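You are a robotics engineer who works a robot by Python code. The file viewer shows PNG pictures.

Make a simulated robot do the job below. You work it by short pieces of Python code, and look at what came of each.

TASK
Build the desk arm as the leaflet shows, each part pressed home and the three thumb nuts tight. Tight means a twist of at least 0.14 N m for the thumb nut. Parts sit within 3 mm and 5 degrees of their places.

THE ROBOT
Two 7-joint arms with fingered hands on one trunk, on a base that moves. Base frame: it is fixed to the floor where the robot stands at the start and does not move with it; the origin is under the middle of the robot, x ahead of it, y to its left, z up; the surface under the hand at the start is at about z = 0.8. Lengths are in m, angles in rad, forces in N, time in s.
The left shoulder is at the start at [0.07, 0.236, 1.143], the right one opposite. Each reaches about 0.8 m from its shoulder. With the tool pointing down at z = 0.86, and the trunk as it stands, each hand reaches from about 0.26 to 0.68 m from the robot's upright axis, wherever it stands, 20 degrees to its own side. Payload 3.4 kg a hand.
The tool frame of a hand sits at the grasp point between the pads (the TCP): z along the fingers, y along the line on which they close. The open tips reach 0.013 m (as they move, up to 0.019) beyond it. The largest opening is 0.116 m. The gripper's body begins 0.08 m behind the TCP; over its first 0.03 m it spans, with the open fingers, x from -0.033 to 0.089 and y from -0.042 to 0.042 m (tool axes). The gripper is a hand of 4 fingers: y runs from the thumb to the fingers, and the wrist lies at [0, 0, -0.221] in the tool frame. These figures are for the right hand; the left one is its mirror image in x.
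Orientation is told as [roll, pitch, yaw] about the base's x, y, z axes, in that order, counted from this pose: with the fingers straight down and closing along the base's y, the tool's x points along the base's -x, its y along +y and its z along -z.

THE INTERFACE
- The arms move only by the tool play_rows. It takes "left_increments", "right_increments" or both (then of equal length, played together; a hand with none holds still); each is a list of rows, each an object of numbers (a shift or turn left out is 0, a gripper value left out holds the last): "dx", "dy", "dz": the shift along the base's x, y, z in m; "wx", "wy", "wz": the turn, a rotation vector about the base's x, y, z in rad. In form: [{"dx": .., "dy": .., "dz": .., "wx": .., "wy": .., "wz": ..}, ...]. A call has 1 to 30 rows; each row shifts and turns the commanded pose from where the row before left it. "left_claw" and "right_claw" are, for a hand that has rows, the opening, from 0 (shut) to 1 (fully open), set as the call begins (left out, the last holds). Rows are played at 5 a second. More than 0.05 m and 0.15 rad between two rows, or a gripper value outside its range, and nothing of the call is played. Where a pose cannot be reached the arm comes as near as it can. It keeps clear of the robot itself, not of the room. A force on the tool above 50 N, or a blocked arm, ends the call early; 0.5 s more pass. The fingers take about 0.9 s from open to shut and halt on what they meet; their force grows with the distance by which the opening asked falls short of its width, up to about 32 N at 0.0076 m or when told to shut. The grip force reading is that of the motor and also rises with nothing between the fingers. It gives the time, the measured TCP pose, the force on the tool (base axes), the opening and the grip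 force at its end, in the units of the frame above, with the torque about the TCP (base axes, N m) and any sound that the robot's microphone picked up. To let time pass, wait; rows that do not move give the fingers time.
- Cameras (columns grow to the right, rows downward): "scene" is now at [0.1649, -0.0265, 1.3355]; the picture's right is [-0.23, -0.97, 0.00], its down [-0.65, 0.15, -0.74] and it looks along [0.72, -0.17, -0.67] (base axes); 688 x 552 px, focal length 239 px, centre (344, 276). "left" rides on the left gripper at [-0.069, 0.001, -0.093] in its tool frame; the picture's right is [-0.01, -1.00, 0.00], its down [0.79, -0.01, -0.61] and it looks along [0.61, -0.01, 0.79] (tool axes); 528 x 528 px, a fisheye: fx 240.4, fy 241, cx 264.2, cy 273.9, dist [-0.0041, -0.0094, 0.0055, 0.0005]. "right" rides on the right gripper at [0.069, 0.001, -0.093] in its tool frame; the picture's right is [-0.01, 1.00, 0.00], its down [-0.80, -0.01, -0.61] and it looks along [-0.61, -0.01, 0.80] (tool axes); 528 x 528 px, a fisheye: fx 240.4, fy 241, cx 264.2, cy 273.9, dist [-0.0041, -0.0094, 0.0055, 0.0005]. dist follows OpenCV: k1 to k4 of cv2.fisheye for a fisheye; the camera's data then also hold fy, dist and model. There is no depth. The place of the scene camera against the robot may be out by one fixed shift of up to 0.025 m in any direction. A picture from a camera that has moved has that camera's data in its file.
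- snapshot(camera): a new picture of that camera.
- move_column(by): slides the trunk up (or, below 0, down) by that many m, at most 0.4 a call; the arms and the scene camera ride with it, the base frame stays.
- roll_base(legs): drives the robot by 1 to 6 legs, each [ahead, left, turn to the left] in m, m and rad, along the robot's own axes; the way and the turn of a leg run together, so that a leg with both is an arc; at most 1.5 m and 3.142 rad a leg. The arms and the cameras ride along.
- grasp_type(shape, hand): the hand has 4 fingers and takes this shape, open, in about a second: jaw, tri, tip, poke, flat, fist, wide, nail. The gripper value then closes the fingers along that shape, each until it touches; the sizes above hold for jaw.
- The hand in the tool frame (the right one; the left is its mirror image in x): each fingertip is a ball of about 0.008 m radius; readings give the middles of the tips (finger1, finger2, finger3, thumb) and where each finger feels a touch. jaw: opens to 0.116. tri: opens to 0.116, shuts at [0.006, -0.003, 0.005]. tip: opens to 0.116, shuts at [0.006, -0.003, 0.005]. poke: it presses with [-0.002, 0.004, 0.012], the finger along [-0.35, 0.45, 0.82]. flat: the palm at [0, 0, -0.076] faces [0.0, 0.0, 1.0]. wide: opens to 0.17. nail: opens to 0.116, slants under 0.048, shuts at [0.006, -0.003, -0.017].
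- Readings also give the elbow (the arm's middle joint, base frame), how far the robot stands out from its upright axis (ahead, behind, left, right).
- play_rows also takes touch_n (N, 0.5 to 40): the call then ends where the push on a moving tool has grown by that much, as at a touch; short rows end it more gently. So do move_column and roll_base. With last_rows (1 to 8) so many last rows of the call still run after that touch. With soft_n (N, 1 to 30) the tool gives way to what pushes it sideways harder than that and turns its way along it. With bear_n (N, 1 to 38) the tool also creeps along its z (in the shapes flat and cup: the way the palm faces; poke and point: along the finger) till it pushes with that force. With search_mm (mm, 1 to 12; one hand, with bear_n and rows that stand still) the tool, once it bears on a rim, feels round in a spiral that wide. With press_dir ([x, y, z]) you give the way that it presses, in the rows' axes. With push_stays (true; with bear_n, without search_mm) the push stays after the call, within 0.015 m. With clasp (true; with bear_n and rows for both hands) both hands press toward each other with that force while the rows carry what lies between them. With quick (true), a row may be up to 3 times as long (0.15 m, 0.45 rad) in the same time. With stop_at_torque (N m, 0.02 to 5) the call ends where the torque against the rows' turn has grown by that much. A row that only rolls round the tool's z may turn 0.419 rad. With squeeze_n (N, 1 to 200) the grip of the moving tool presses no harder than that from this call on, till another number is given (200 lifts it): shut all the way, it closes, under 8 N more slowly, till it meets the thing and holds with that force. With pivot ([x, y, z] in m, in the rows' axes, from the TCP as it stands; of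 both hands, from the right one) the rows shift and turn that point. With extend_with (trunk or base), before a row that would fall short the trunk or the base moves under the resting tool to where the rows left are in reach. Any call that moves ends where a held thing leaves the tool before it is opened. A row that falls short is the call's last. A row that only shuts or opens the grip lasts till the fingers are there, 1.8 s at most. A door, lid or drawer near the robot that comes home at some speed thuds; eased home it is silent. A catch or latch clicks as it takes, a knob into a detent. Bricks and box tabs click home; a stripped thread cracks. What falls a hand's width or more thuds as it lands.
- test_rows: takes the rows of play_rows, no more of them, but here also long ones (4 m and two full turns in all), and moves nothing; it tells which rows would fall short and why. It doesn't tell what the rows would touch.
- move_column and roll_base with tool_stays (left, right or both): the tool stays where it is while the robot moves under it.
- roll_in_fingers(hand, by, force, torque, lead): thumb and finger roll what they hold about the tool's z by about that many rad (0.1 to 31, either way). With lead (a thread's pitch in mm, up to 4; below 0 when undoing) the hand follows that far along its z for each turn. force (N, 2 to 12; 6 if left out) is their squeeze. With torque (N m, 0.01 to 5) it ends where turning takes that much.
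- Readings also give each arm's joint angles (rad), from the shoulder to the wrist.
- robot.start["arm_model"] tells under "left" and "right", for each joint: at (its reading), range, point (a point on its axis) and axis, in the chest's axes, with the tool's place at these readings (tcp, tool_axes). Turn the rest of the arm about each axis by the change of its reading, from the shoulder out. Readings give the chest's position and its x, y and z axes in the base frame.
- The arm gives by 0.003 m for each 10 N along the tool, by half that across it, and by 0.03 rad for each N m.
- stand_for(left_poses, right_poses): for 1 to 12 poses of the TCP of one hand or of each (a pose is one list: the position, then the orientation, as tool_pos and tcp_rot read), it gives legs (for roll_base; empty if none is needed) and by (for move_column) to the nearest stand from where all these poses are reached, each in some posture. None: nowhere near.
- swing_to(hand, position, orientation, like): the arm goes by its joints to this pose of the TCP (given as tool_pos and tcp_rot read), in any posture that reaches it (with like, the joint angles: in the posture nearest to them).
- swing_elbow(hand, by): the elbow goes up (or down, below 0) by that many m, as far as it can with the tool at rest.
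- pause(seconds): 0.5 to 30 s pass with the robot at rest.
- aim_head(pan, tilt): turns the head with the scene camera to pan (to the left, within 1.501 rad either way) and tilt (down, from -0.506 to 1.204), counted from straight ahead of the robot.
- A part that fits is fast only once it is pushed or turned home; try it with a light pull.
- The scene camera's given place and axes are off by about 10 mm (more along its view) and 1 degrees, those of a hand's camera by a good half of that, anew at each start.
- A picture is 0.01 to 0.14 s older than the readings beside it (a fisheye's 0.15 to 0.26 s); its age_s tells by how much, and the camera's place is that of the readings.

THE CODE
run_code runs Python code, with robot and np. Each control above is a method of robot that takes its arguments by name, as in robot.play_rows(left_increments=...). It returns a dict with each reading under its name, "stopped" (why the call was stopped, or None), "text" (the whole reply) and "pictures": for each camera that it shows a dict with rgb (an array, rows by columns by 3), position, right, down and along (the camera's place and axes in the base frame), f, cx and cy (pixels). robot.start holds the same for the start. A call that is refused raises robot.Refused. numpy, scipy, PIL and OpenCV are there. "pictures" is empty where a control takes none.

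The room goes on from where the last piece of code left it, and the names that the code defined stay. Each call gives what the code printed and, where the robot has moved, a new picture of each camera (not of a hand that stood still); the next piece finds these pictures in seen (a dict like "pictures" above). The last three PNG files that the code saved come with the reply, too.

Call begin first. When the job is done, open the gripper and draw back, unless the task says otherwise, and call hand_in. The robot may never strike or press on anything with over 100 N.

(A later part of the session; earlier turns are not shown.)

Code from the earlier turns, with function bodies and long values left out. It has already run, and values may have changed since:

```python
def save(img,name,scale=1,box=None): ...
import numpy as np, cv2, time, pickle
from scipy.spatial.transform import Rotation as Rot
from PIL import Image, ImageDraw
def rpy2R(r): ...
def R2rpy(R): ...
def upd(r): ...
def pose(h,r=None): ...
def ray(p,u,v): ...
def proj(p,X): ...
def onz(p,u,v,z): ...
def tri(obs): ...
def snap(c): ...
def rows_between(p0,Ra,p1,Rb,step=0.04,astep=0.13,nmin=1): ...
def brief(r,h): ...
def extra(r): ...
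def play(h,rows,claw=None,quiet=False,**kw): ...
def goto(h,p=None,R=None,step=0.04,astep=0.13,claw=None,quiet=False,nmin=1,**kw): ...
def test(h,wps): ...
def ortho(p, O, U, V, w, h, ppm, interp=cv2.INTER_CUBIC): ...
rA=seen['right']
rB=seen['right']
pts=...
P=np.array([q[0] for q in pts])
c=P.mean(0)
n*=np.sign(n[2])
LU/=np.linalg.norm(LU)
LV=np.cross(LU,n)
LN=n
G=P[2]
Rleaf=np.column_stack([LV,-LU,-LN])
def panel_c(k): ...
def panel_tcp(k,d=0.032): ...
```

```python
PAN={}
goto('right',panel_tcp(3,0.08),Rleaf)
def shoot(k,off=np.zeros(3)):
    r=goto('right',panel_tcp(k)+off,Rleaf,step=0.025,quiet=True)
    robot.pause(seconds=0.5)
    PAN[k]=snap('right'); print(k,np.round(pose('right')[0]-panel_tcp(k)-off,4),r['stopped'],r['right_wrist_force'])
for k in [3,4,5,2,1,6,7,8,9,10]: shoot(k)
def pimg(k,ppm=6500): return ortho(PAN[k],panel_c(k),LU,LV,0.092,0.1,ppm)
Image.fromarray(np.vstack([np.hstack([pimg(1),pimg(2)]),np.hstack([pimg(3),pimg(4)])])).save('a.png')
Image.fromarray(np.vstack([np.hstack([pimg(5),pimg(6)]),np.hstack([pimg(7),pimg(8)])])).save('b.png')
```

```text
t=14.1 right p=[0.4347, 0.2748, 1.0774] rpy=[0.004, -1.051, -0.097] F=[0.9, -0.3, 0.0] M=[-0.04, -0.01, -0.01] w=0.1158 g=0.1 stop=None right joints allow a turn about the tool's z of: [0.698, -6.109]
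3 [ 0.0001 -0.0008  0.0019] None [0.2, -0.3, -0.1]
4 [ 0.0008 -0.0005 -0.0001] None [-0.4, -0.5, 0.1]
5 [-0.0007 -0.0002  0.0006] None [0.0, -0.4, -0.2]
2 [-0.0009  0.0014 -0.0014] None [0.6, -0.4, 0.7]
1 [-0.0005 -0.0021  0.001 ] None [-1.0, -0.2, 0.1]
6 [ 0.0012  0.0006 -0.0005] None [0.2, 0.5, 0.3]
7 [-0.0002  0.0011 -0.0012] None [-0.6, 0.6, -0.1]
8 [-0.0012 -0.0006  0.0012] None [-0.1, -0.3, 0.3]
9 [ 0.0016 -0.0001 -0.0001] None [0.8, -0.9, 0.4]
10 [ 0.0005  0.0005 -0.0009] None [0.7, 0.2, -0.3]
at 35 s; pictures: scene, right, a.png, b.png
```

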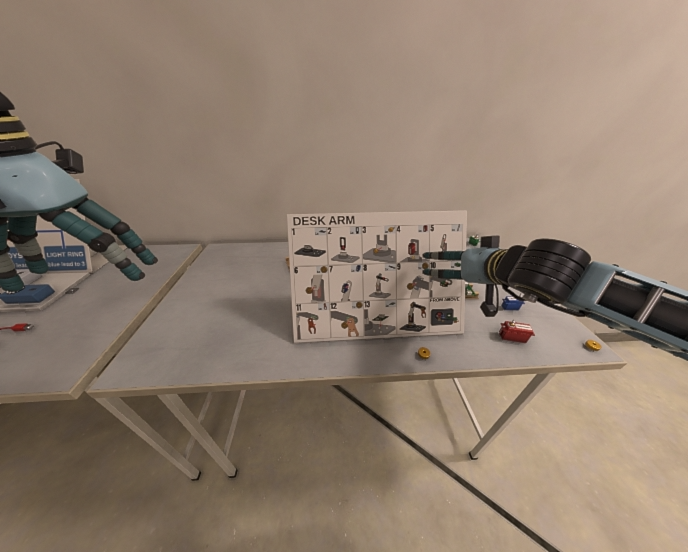

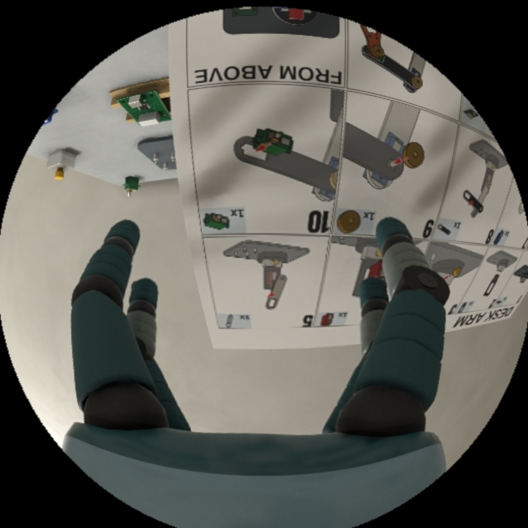

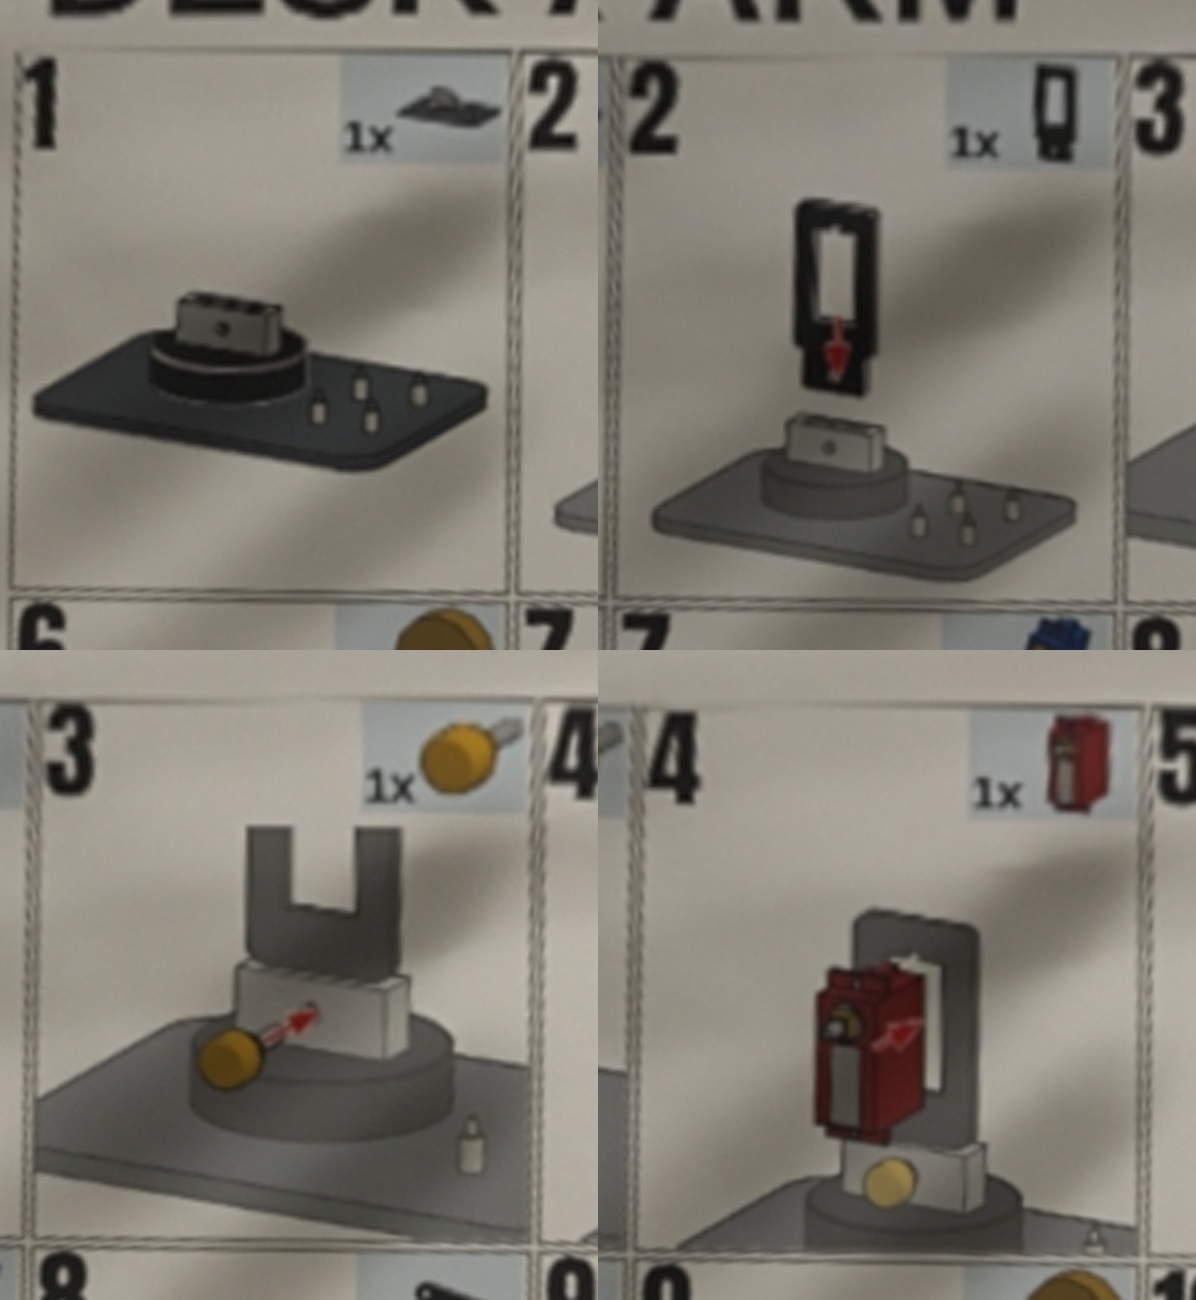

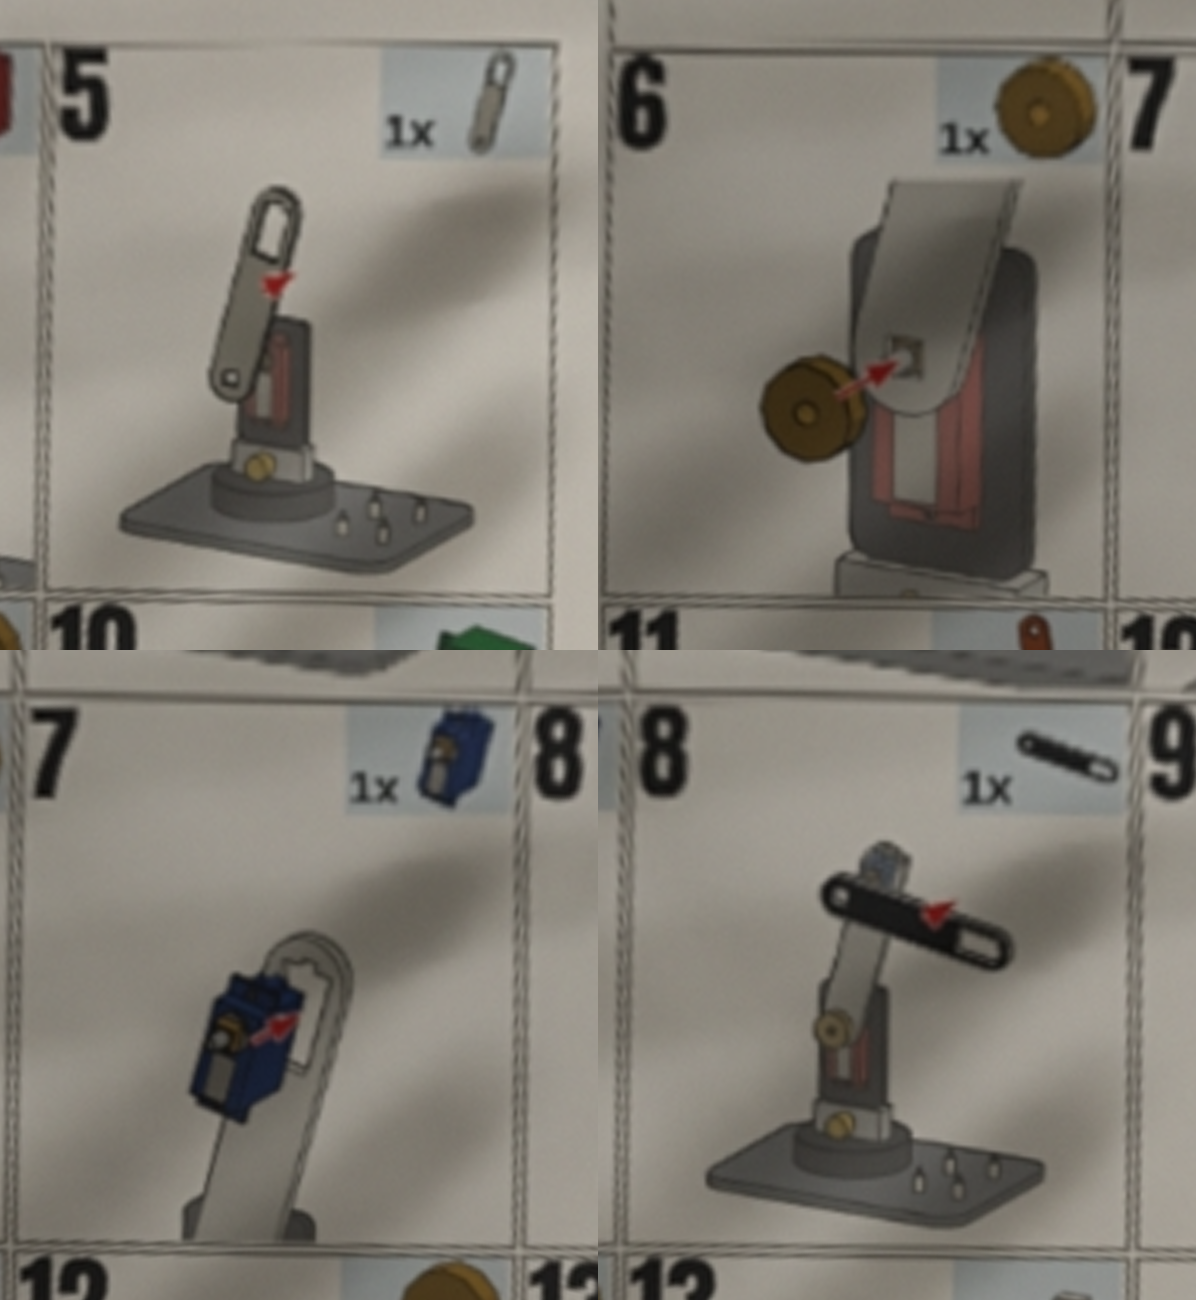

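```python
for k in [15,14,13,12]: shoot(k)
shoot(11,0.02*LU-0.01*LV+0.005*LN)
goto('right',panel_tcp(8,0.1),Rleaf)
Image.fromarray(np.vstack([np.hstack([pimg(9),pimg(10)]),np.hstack([pimg(11),pimg(12)])])).save('a.png')
def bright(a,g=0.7): return (255*(a/255.)**g).astype(np.uint8)
Image.fromarray(bright(np.hstack([pimg(14,9000),pimg(15,9000)]))).save('b.png')
Image.fromarray(pimg(13,9000)).save('c.png')
```

```text
15 [-0.0015  0.0003  0.0009] None [-0.2, 0.2, 0.4]
14 [0.0011 0.0003 0.0002] None [0.4, 0.2, -0.6]
13 [-0.0009  0.001  -0.0009] None [0.3, 0.0, -0.5]
12 [ 0.0006 -0.0008  0.0003] None [-0.7, 0.5, -0.1]
11 [-0.0028 -0.0318 -0.0039] None [-0.1, 0.3, -0.4]
t=46.4 right p=[0.3753, 0.2795, 1.0157] rpy=[-0.001, -1.052, -0.096] F=[1.0, -1.4, 0.6] M=[0.0, -0.01, 0.0] w=0.1158 g=0.1 stop=None right joints allow a turn about the tool's z of: [0.524, -6.283]
at 46 s; pictures: scene, right, a.png, b.png, c.png
```

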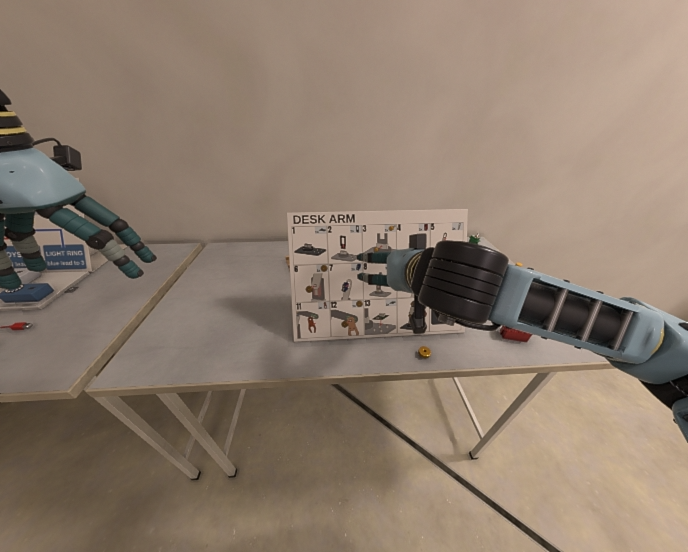

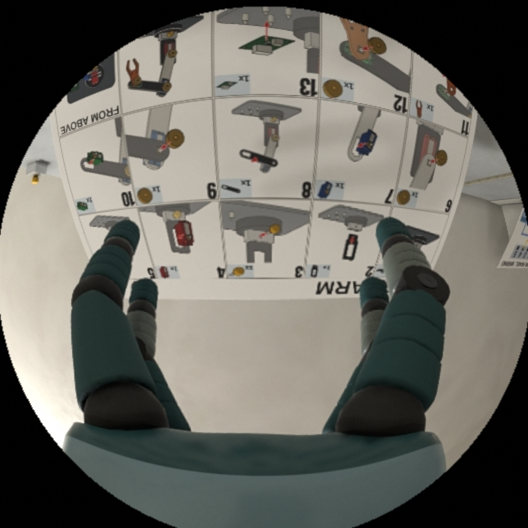

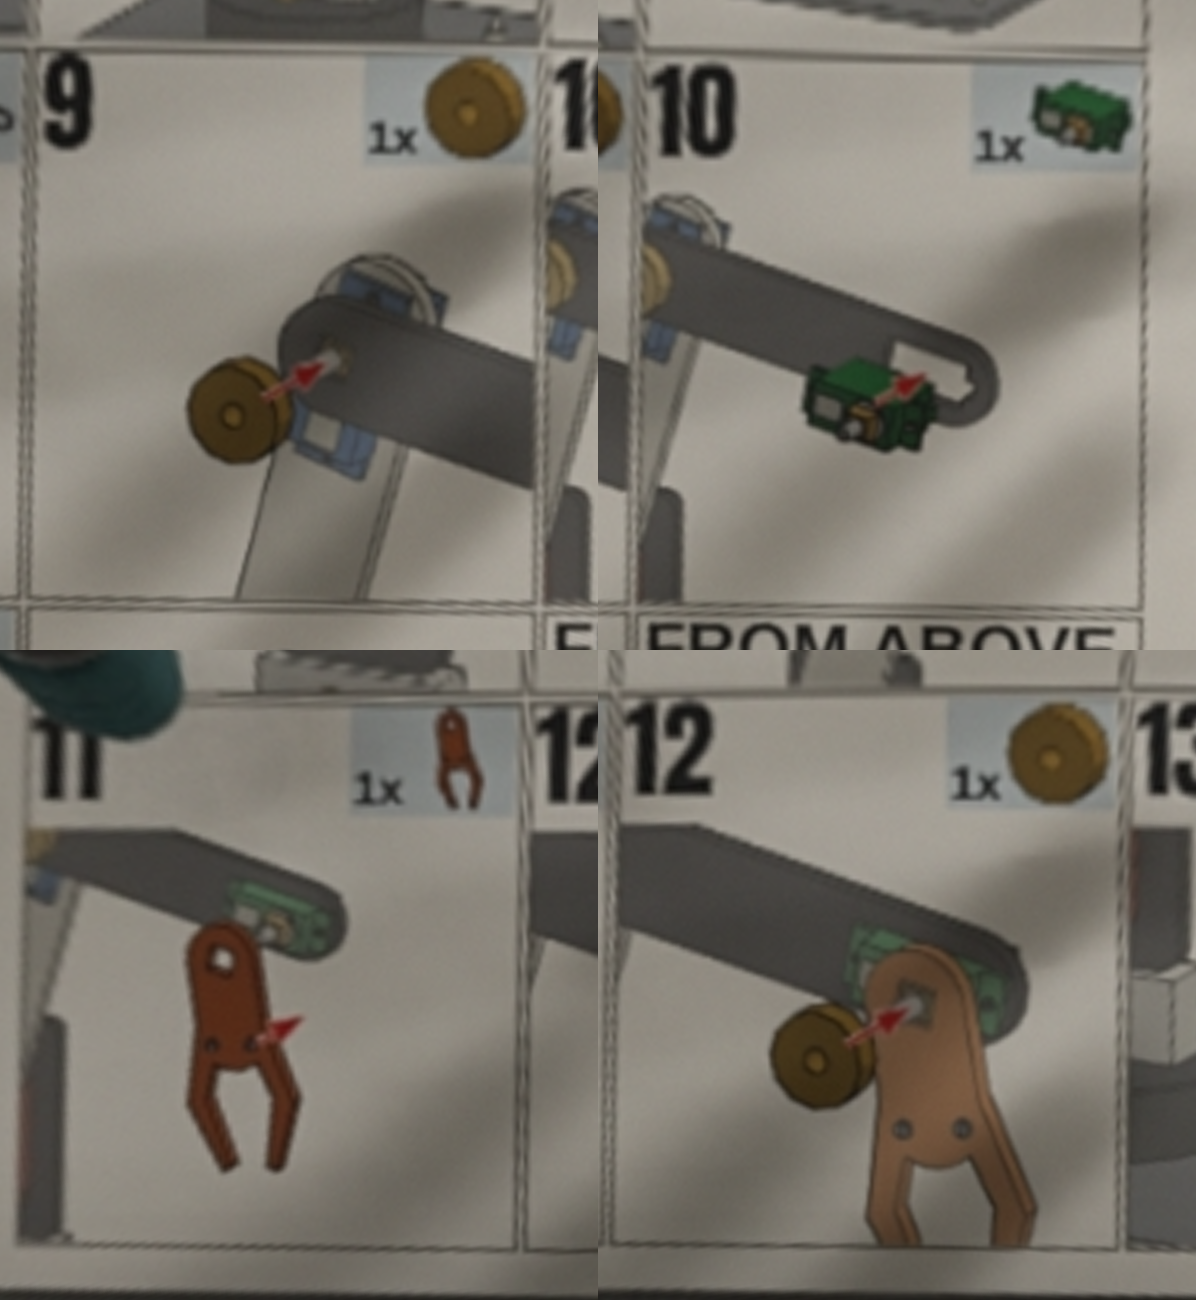

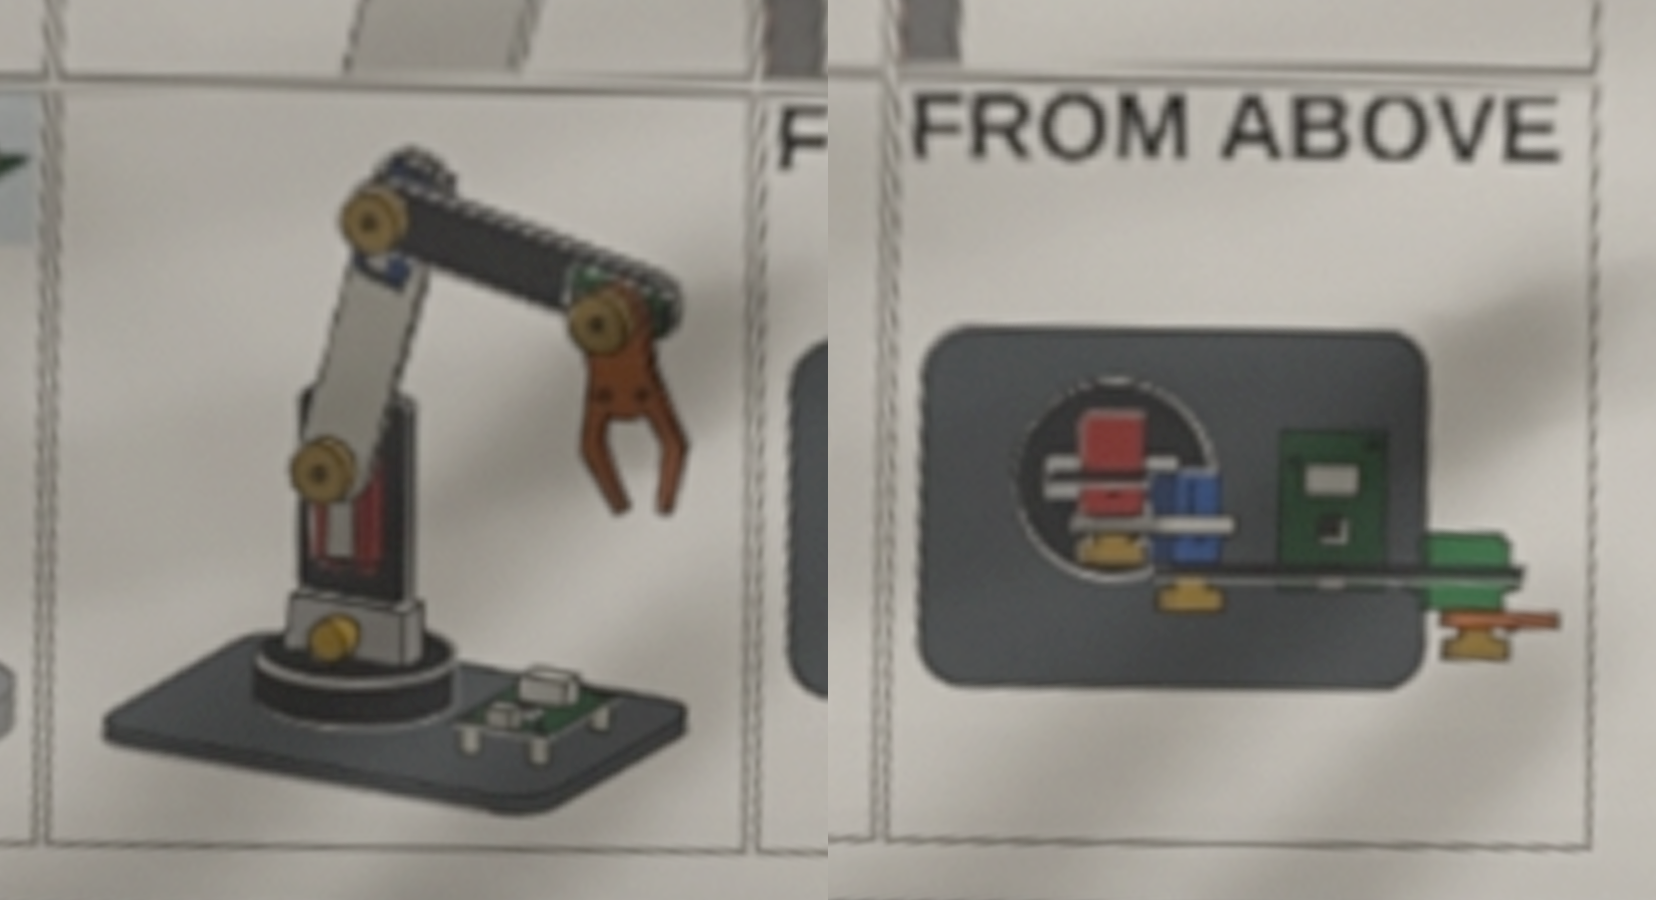

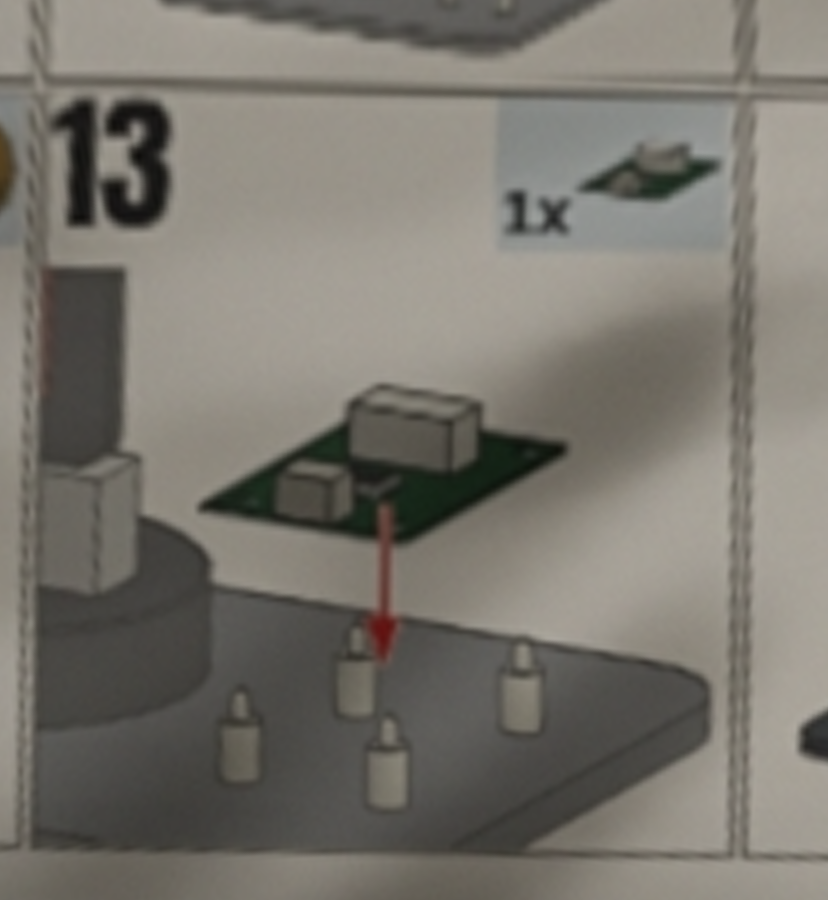

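```python
goto('right',[0.30,0.2,1.0],rpy2R([0,0,0]))
r=upd(robot.move_column(by=0.10))
r=upd(robot.roll_base(legs=[[0,-0.45,0],[0.17,0,0]]))
print(r['text'])
r=upd(robot.aim_head(pan=-0.15,tilt=0.8))
```

```text
t=49.3 right p=[0.2996, 0.2001, 0.9996] rpy=[0.004, -0.002, -0.005] F=[0.1, -0.7, -0.2] M=[0.03, -0.01, -0.03] w=0.1158 g=0.1 stop=None right joints allow a turn about the tool's z of: [0.524, -5.411]
time: 55.8
left_tool_pos: [0.4956, 0.288, 1.1944]
left_tcp_rot: [-0.001, 0.0, 0.0]
left_wrist_force: [0.0, -0.6, 0.2]
left_moment: [0.0, 0.02, -0.02]
left_gripper_width: 0.116
left_grip_force: 0.1
left_shape: jaw
left_fingertips: [[-0.0186, 0.0662, 0.0044], [0.0187, 0.0662, 0.0049], [0.0186, -0.0665, 0.0046], [-0.0189, -0.0663, 0.0051]]
left_joint angles: [2.164, 0.771, -1.648, 1.306, -1.234, 2.002, -0.979]
left_elbow: [0.2506, 0.4176, 1.2822]
right_tool_pos: [0.4685, -0.2432, 1.0996]
right_tcp_rot: [0.002, -0.002, -0.004]
right_wrist_force: [-0.1, -0.7, -0.4]
right_moment: [0.0, 0.01, -0.03]
right_gripper_width: 0.1158
right_grip_force: 0.0
right_shape: jaw
right_fingertips: [[0.0184, 0.0659, 0.0046], [-0.0193, 0.0655, 0.0053], [-0.019, -0.0663, 0.0051], [0.0183, -0.0654, 0.0052]]
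right_joint angles: [1.695, 0.915, -1.237, 1.696, -1.435, 1.983, 2.395]
right_elbow: [0.2579, -0.4265, 1.1952]
trunk travel left (down, up): [-0.67, 0.27]
robot x, y, heading: [0.0026, 0.0128, -0.001]
stands out: [0.59, 0.263, 0.471, 0.508]
chest position: [0.0037, 0.0107, 1.1628]
chest axes: [[1.0, 0.0002, -0.0023], [-0.0002, 1.0, 0.0], [0.0023, 0.0, 1.0]]
head pan, tilt: [-0.15, 0.649]
at 57 s; pictures: scene, right, left
```

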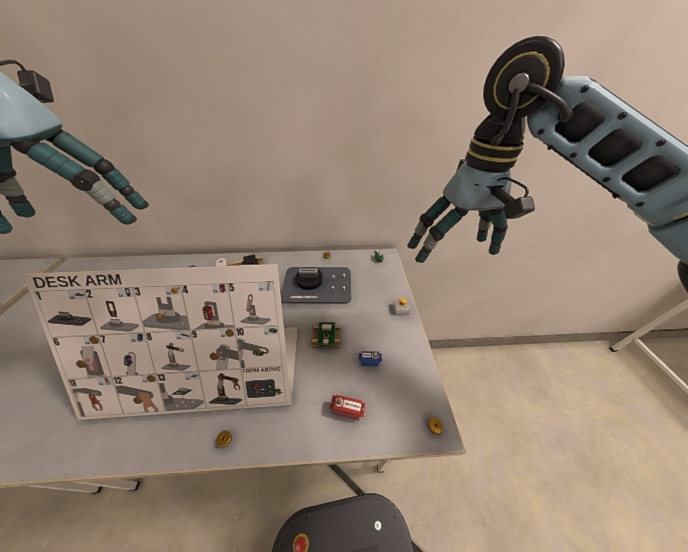

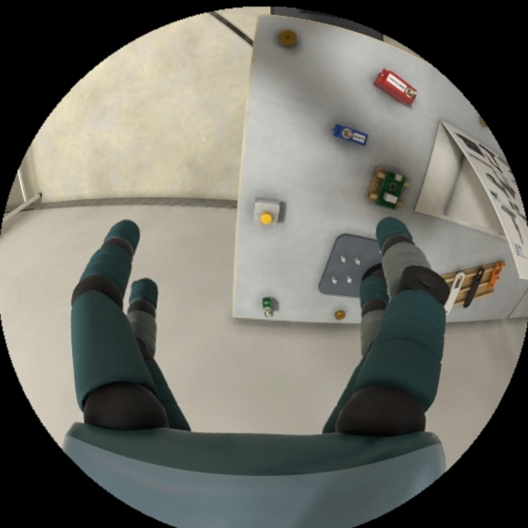

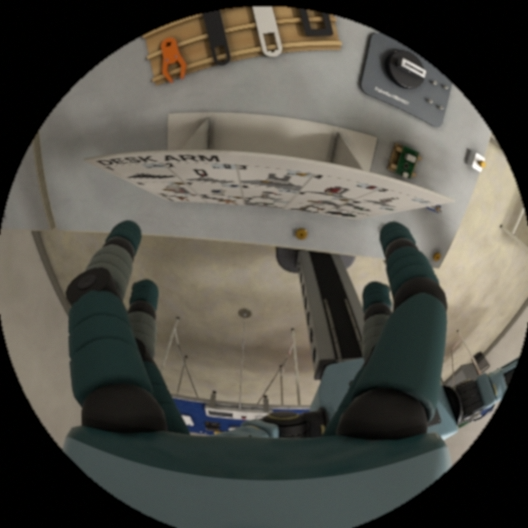

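```python
RD=rpy2R([0,0,0])
DB={}  # stored views: name -> dict(pic, tcp pos, R)
def view(name,h='right',wait=True):
    if wait: upd(robot.pause(seconds=0.5))
    r=robot.snapshot(camera=h); upd(r)
    p=dict(r['pictures'][h]); 
    if h!='scene':
        p['tp'],p['tR']=pose(h); p['hand']=h
    DB[name]=p; return p
def top(p,c,w,h=None,ppm=None):
    h=h or w; ppm=ppm or 900/max(w,h)
    return ortho(p,c,[0,-1,0],[-1,0,0],w,h,ppm)
r=robot.snapshot(camera='right'); print(r.keys())
for nm,p in [('v1',[0.40,-0.13,0.92]),('v2',[0.53,-0.14,0.92]),('v3',[0.64,-0.07,0.93])]:
    goto('right',p,RD); view(nm)
save(DB['v1']['rgb'][::-1,::-1],'a.png',2);save(DB['v2']['rgb'][::-1,::-1],'b.png',2)
```

```text
dict_keys(['stopped', 'text', 'taken', 'pictures'])
t=59.1 right p=[0.3994, -0.1307, 0.9204] rpy=[0.002, -0.001, -0.004] F=[1.0, 1.1, 0.1] M=[0.02, -0.05, -0.01] w=0.1158 g=0.1 stop=None right joints allow a turn about the tool's z of: [0.175, -5.76]
t=61.0 right p=[0.5298, -0.1392, 0.9204] rpy=[-0.003, 0.004, 0.008] F=[0.6, 0.0, -0.8] M=[-0.03, -0.01, 0.02] w=0.1158 g=0.1 stop=None right joints allow a turn about the tool's z of: [0.524, -5.411]
t=63.2 right p=[0.6345, -0.0732, 0.9273] rpy=[-0.002, 0.001, -0.001] F=[0.4, 1.0, 0.5] M=[0.01, 0.01, -0.04] w=0.1158 g=0.0 stop=None right hand out of reach, approached as far as the arm can: row 4 (row 4: the arm is stretched; short by 0.01 m and 0.0 rad) | right joints allow a turn about the tool's z of: [1.047, -4.887]
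at 64 s; pictures: scene, right, a.png, b.png
```

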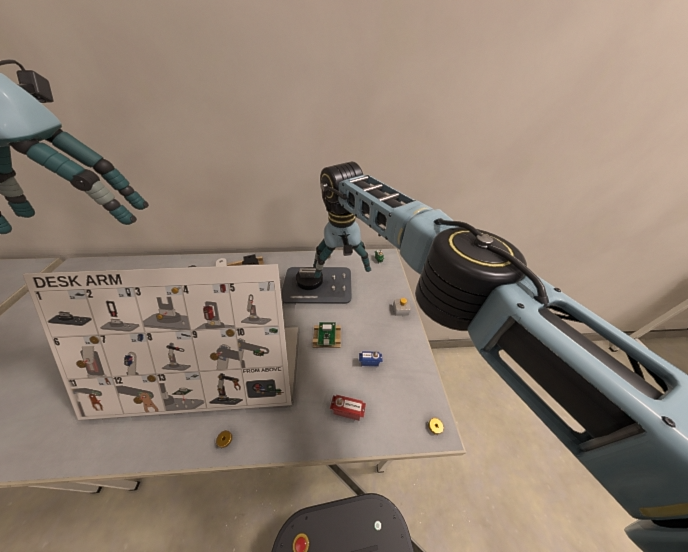

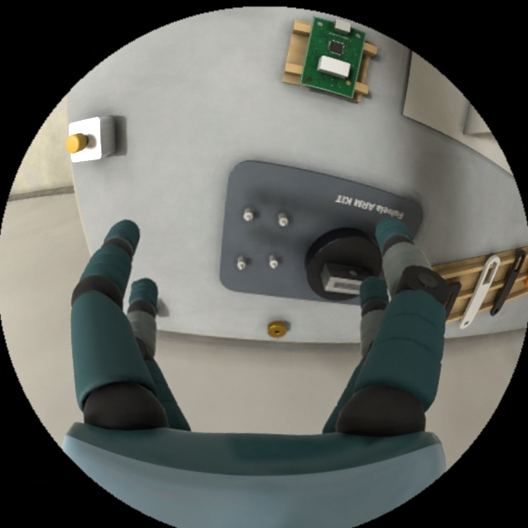

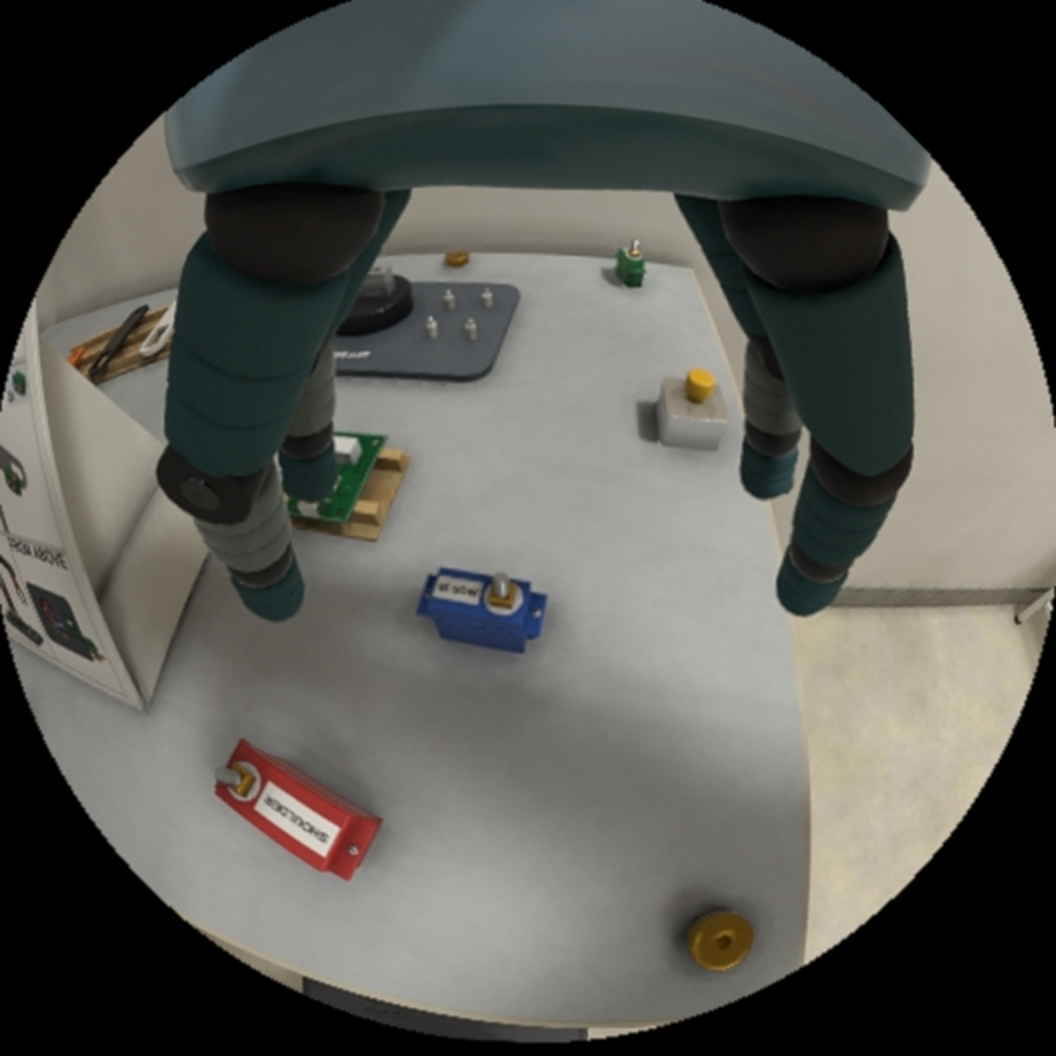

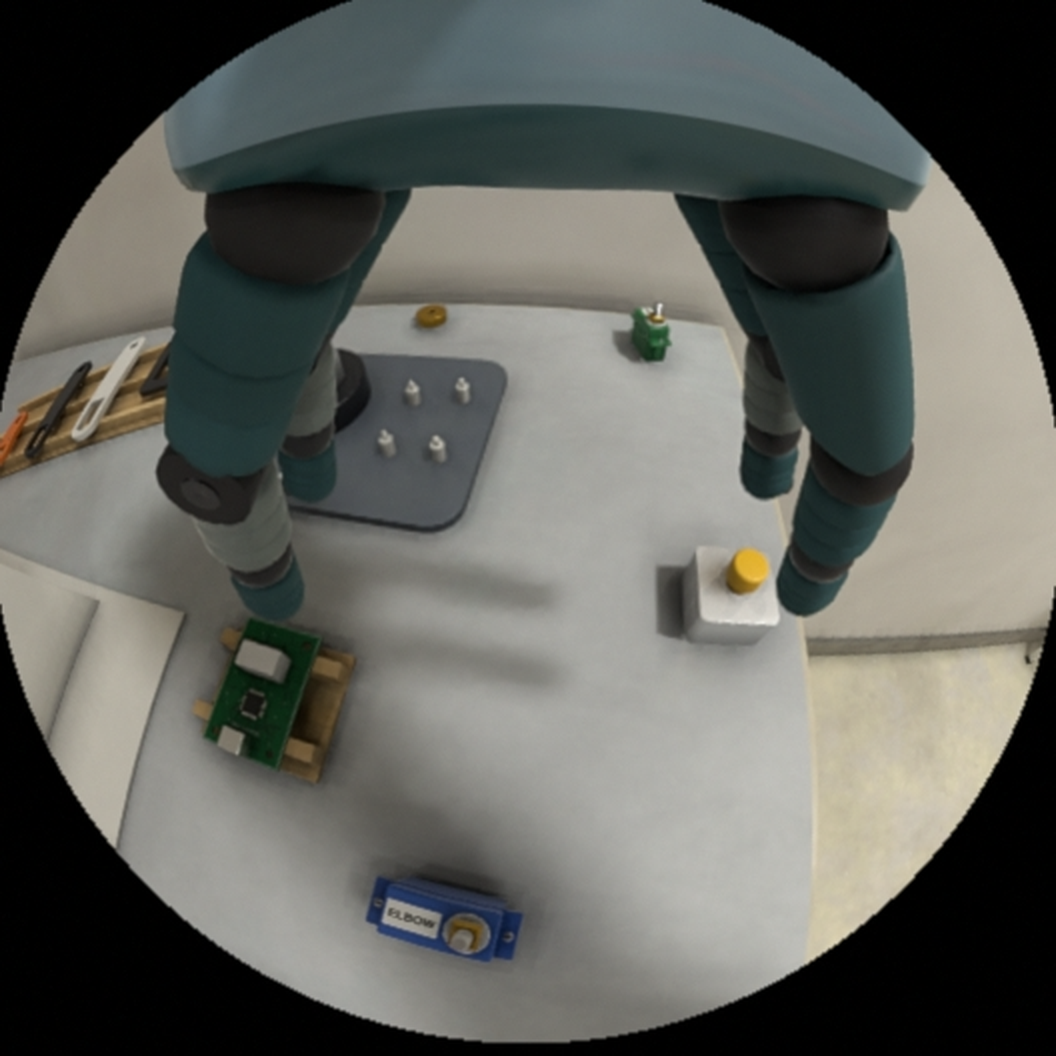

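```python
goto('right',[0.5,-0.14,0.95],RD,quiet=True)
cal=[([0.46,-0.12,0.90],[0,0,0]),([0.42,-0.10,0.91],[0,0.4,0]),([0.50,-0.12,0.92],[0,-0.3,0.3]),([0.45,-0.10,0.92],[0.3,0,0.7]),
     ([0.45,-0.10,0.91],[0,0,1.3]),([0.45,-0.10,0.92],[0.4,0,1.7]),([0.42,-0.10,0.91],[0,0,2.3]),([0.40,-0.10,0.91],[0,0,3.1]),
     ([0.42,-0.10,0.92],[0,0.4,3.1]),([0.44,-0.14,0.92],[0,0.0,3.7]),([0.44,-0.15,0.92],[0,0.0,4.3])]
print(test('right',[(p,rpy2R(r)) for p,r in cal]))
```

```text
every row is in reach
right fingertips at the last pose, as now bent (base frame): [[0.51, -0.159, 0.914], [0.495, -0.194, 0.914], [0.374, -0.141, 0.914], [0.389, -0.106, 0.914]]
at 66 s; pictures: scene, right
```

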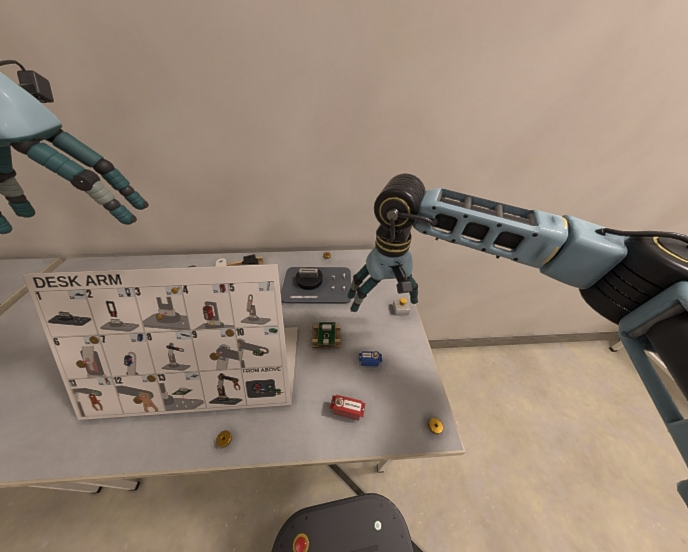

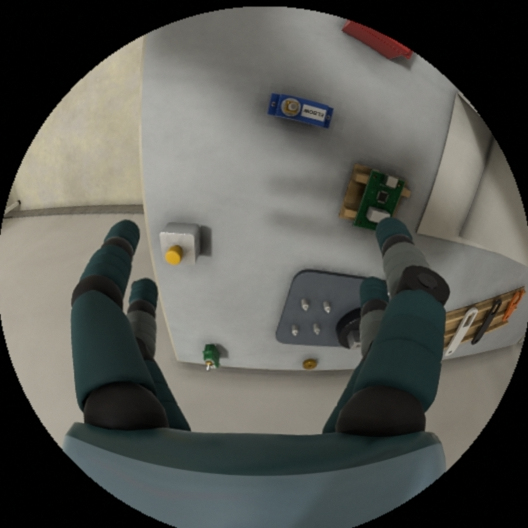

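```python
for i,(p,r_) in enumerate(cal):
    r=goto('right',p,rpy2R(r_),quiet=True)
    if r['stopped']: print(r['text']);break
    view('c%d'%i)
goto('right',[0.45,-0.14,0.93],rpy2R([0,0,2.2]),quiet=True)
goto('right',[0.45,-0.14,0.93],RD)
ims=[top(DB['c%d'%i],[0.44,-0.09,0.825],0.3,0.3,1300) for i in range(11)]+[top(DB['v2'],[0.44,-0.09,0.825],0.3,0.3,1300)]
Image.fromarray(np.vstack([np.hstack(ims[i*4:i*4+4]) for i in range(3)])).save('a.png')
for i in range(11):
    p=DB['c%d'%i]; Rc=np.column_stack([p['right'],p['down'],p['along']])
    print(p['tR'].T@(p['position']-p['tp']),Rot.from_matrix(p['tR'].T@Rc).as_rotvec())
```

```text
t=97.2 right p=[0.4491, -0.1405, 0.9304] rpy=[0.005, 0.007, 0.003] F=[0.5, 1.1, 0.0] M=[0.0, 0.03, 0.0] w=0.1158 g=0.0 stop=None right joints allow a turn about the tool's z of: [0.349, -5.585]
[ 0.0704  0.0006 -0.0923] [-0.5072 -0.5126  1.5176]
[ 0.0708 -0.0015 -0.0926] [-0.508  -0.5143  1.5164]
[ 0.069   0.0002 -0.0944] [-0.5092 -0.5158  1.5183]
[ 0.0692  0.0014 -0.0939] [-0.507  -0.5117  1.5186]
[ 0.0703  0.0015 -0.0932] [-0.5086 -0.5136  1.5173]
[ 0.072   0.0014 -0.0929] [-0.5106 -0.5116  1.5178]
[ 0.0693 -0.0007 -0.093 ] [-0.5089 -0.5114  1.5208]
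[ 0.0677  0.0016 -0.0922] [-0.5069 -0.5151  1.5165]
[ 0.068   0.0014 -0.0934] [-0.509  -0.5163  1.5195]
[ 0.0672  0.002  -0.0927] [-0.5074 -0.5135  1.5185]
[ 0.0671 -0.0003 -0.094 ] [-0.5083 -0.5135  1.5194]
at 97 s; pictures: scene, right, a.png
```

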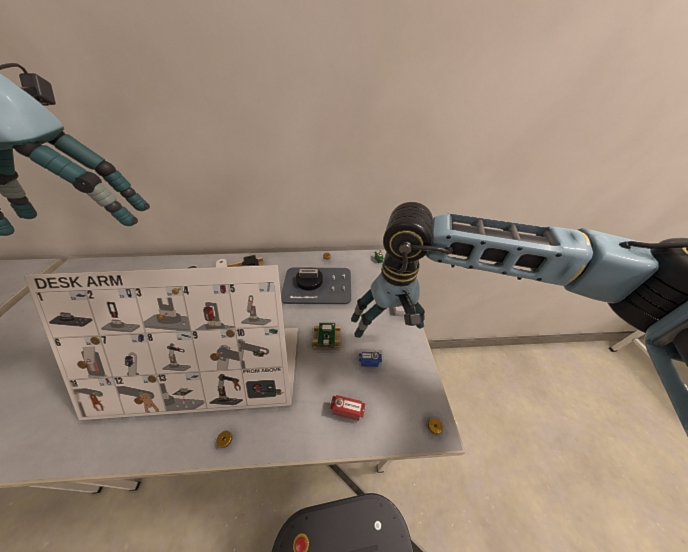

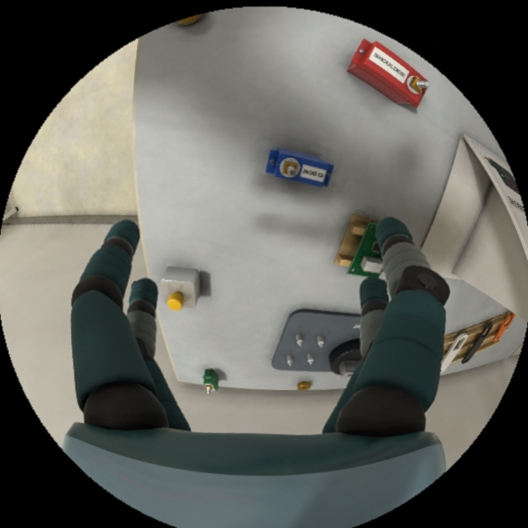

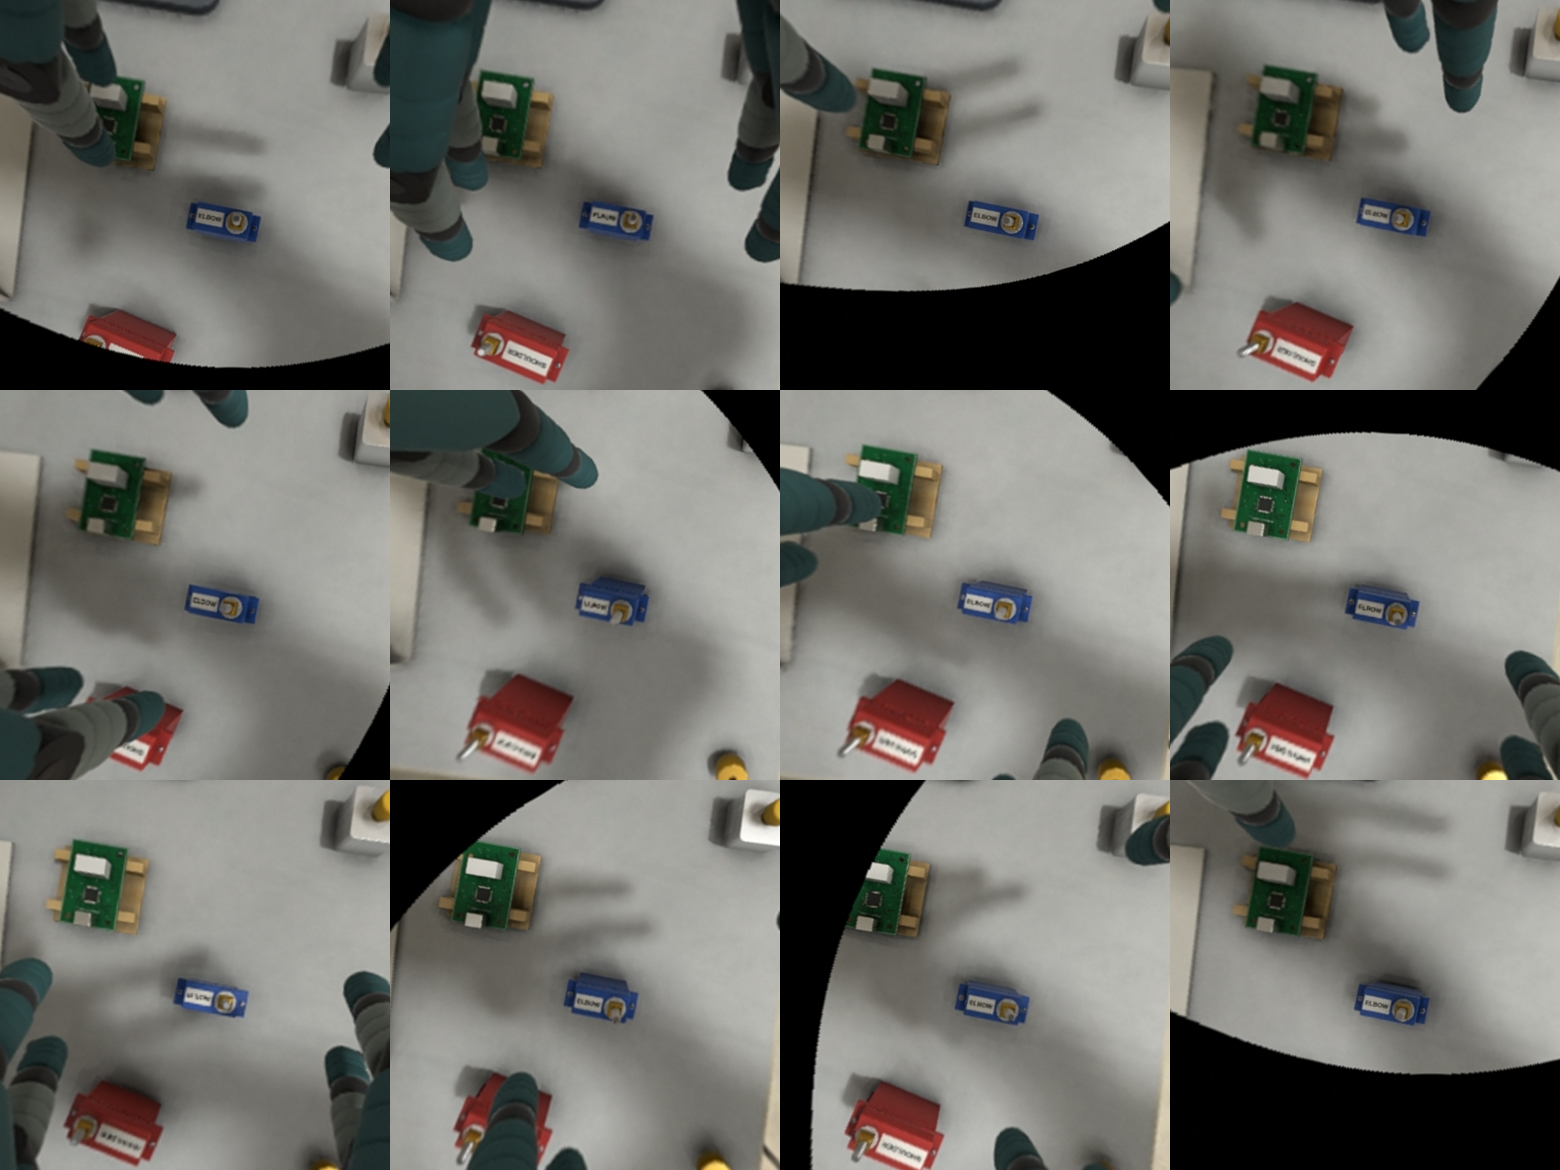

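```python
from scipy.optimize import least_squares
from scipy import ndimage as ndi
def gray(a): return cv2.cvtColor(a,cv2.COLOR_RGB2GRAY).astype(np.float32)
def match(p,T,X,ppm,search=0.012,U=(0,-1,0),V=(-1,0,0)):
    U=np.array(U,float);V=np.array(V,float)
    h,w=T.shape[:2]; m=int(search*ppm)
    I=ortho(p,X,U,V,(w+2*m+.01)/ppm,(h+2*m+.01)/ppm,ppm).astype(np.float32)
    res=cv2.matchTemplate(I,T.astype(np.float32),cv2.TM_CCOEFF_NORMED)
    _,mx,_,(i,j)=cv2.minMaxLoc(res)
    if not(0<i<res.shape[1]-1 and 0<j<res.shape[0]-1): return None,0
    di=0.5*(res[j,i-1]-res[j,i+1])/(res[j,i-1]-2*res[j,i]+res[j,i+1]); dj=0.5*(res[j-1,i]-res[j+1,i])/(res[j-1,i]-2*res[j,i]+res[j+1,i])
    return X+U*(i+di-m)/ppm+V*(j+dj-m)/ppm,mx
def px2w(c,w,ppm,u,v,h=None):
    h=h or w
    return np.array(c)+np.array([-(v-int(h*ppm)/2)/ppm,-(u-int(w*ppm)/2)/ppm,0])
c=[0.44,-0.09,0.825]
feat={'elbow':(px2w(c,.3,1300,995-780-7,217),'c2',0.026,0.016,0.828),'chip':(px2w(c,.3,1300,890-780,120),'c2',0.02,0.02,0.824),
      'sh':(px2w(c,.3,1300,527-390,356),'c1',0.034,0.024,0.84)}
names=['c%d'%i for i in range(11)]+['v1','v2','v3']
FX={}
for k,(X,ref,w,h,z) in feat.items():
    u,v=proj(DB[ref],X); FX[k]=(onz(DB[ref],u,v,z),ref,w,h)
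FX['pin']=(onz(DB['v3'],74,143,0.845),'v3',0.02,0.02)
def collect(views,FX,thr=0.75):
    obs=[]
    for k,(X,ref,w,h) in FX.items():
        T=ortho(views[ref],X,[0,-1,0],[-1,0,0],w,h,4000)
        for n in views:
            Y,sc=match(views[n],T,X,4000)
            if sc>thr:
                uv=proj(views[n],Y)
                if np.hypot(uv[0]-264,uv[1]-274)<255: obs.append((k,n,uv,sc))
    return obs
del FX['pin']
obs=collect({n:DB[n] for n in names},FX)
for k in FX: print(k,[(o[1],round(o[3],2)) for o in obs if o[0]==k])
def corr_cam(p,x,mode):
    q=dict(p)
    if mode=='cam':
        Rc=np.column_stack([p['right'],p['down'],p['along']]); pos=p['position']
    else:
        Rc=p['tR']@Rot.from_rotvec([-0.5083,-0.5135,1.5184]).as_matrix(); pos=p['tp']+p['tR']@np.array([0.069,0.0008,-0.0931])
    pos=pos+Rc@x[:3]; Rc=Rc@Rot.from_rotvec(x[3:6]).as_matrix()
    q['position']=pos;q['right'],q['down'],q['along']=Rc.T
    return q
def ba(obs,FX,mode):
    ks=list(FX)
    def f(x):
        V={n:corr_cam(DB[n],x[:6],mode) for n in names}
        return np.concatenate([proj(V[n],x[6+3*ks.index(k):9+3*ks.index(k)])-uv for k,n,uv,sc in obs]+[x[:3]/0.01,x[3:6]/0.02])
    s=least_squares(f,np.r_[np.zeros(6),np.concatenate([FX[k][0] for k in ks])],loss='soft_l1',x_scale=0.001)
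    return s
for mode in ['cam','tool']:
    s=ba(obs,FX,mode); print(mode,s.x,np.sqrt(np.mean(s.fun[:-6]**2)))
```

```text
elbow [('c0', 0.98), ('c1', 0.96), ('c2', 1.0), ('c3', 0.95), ('c4', 0.96), ('c5', 0.94), ('c6', 0.96), ('c7', 0.97), ('c8', 0.93), ('c9', 0.97), ('c10', 0.97), ('v1', 0.91), ('v2', 0.97)]
chip [('c1', 0.88), ('c2', 1.0), ('c3', 0.88), ('c4', 0.86), ('c7', 0.84), ('c9', 0.81), ('c10', 0.77), ('v2', 0.91)]
sh [('c1', 1.0), ('c3', 0.99), ('c5', 0.95), ('c6', 0.97), ('c7', 0.97), ('c8', 0.94), ('c10', 0.99), ('v1', 0.99)]
cam [ 0.0026  0.0006  0.0023 -0.0055  0.0154 -0.0107  0.4232 -0.1008  0.8381  0.5007 -0.0148  0.8188  0.3258 -0.0467  0.8443] 0.7434731381996237
tool [ 0.0022 -0.0001  0.0042 -0.0021  0.0137 -0.0051  0.4241 -0.0998  0.8357  0.5026 -0.013   0.8145  0.3261 -0.0447  0.8403] 0.6442446712694667
at 97 s; pictures: none, as the robot has not moved
```

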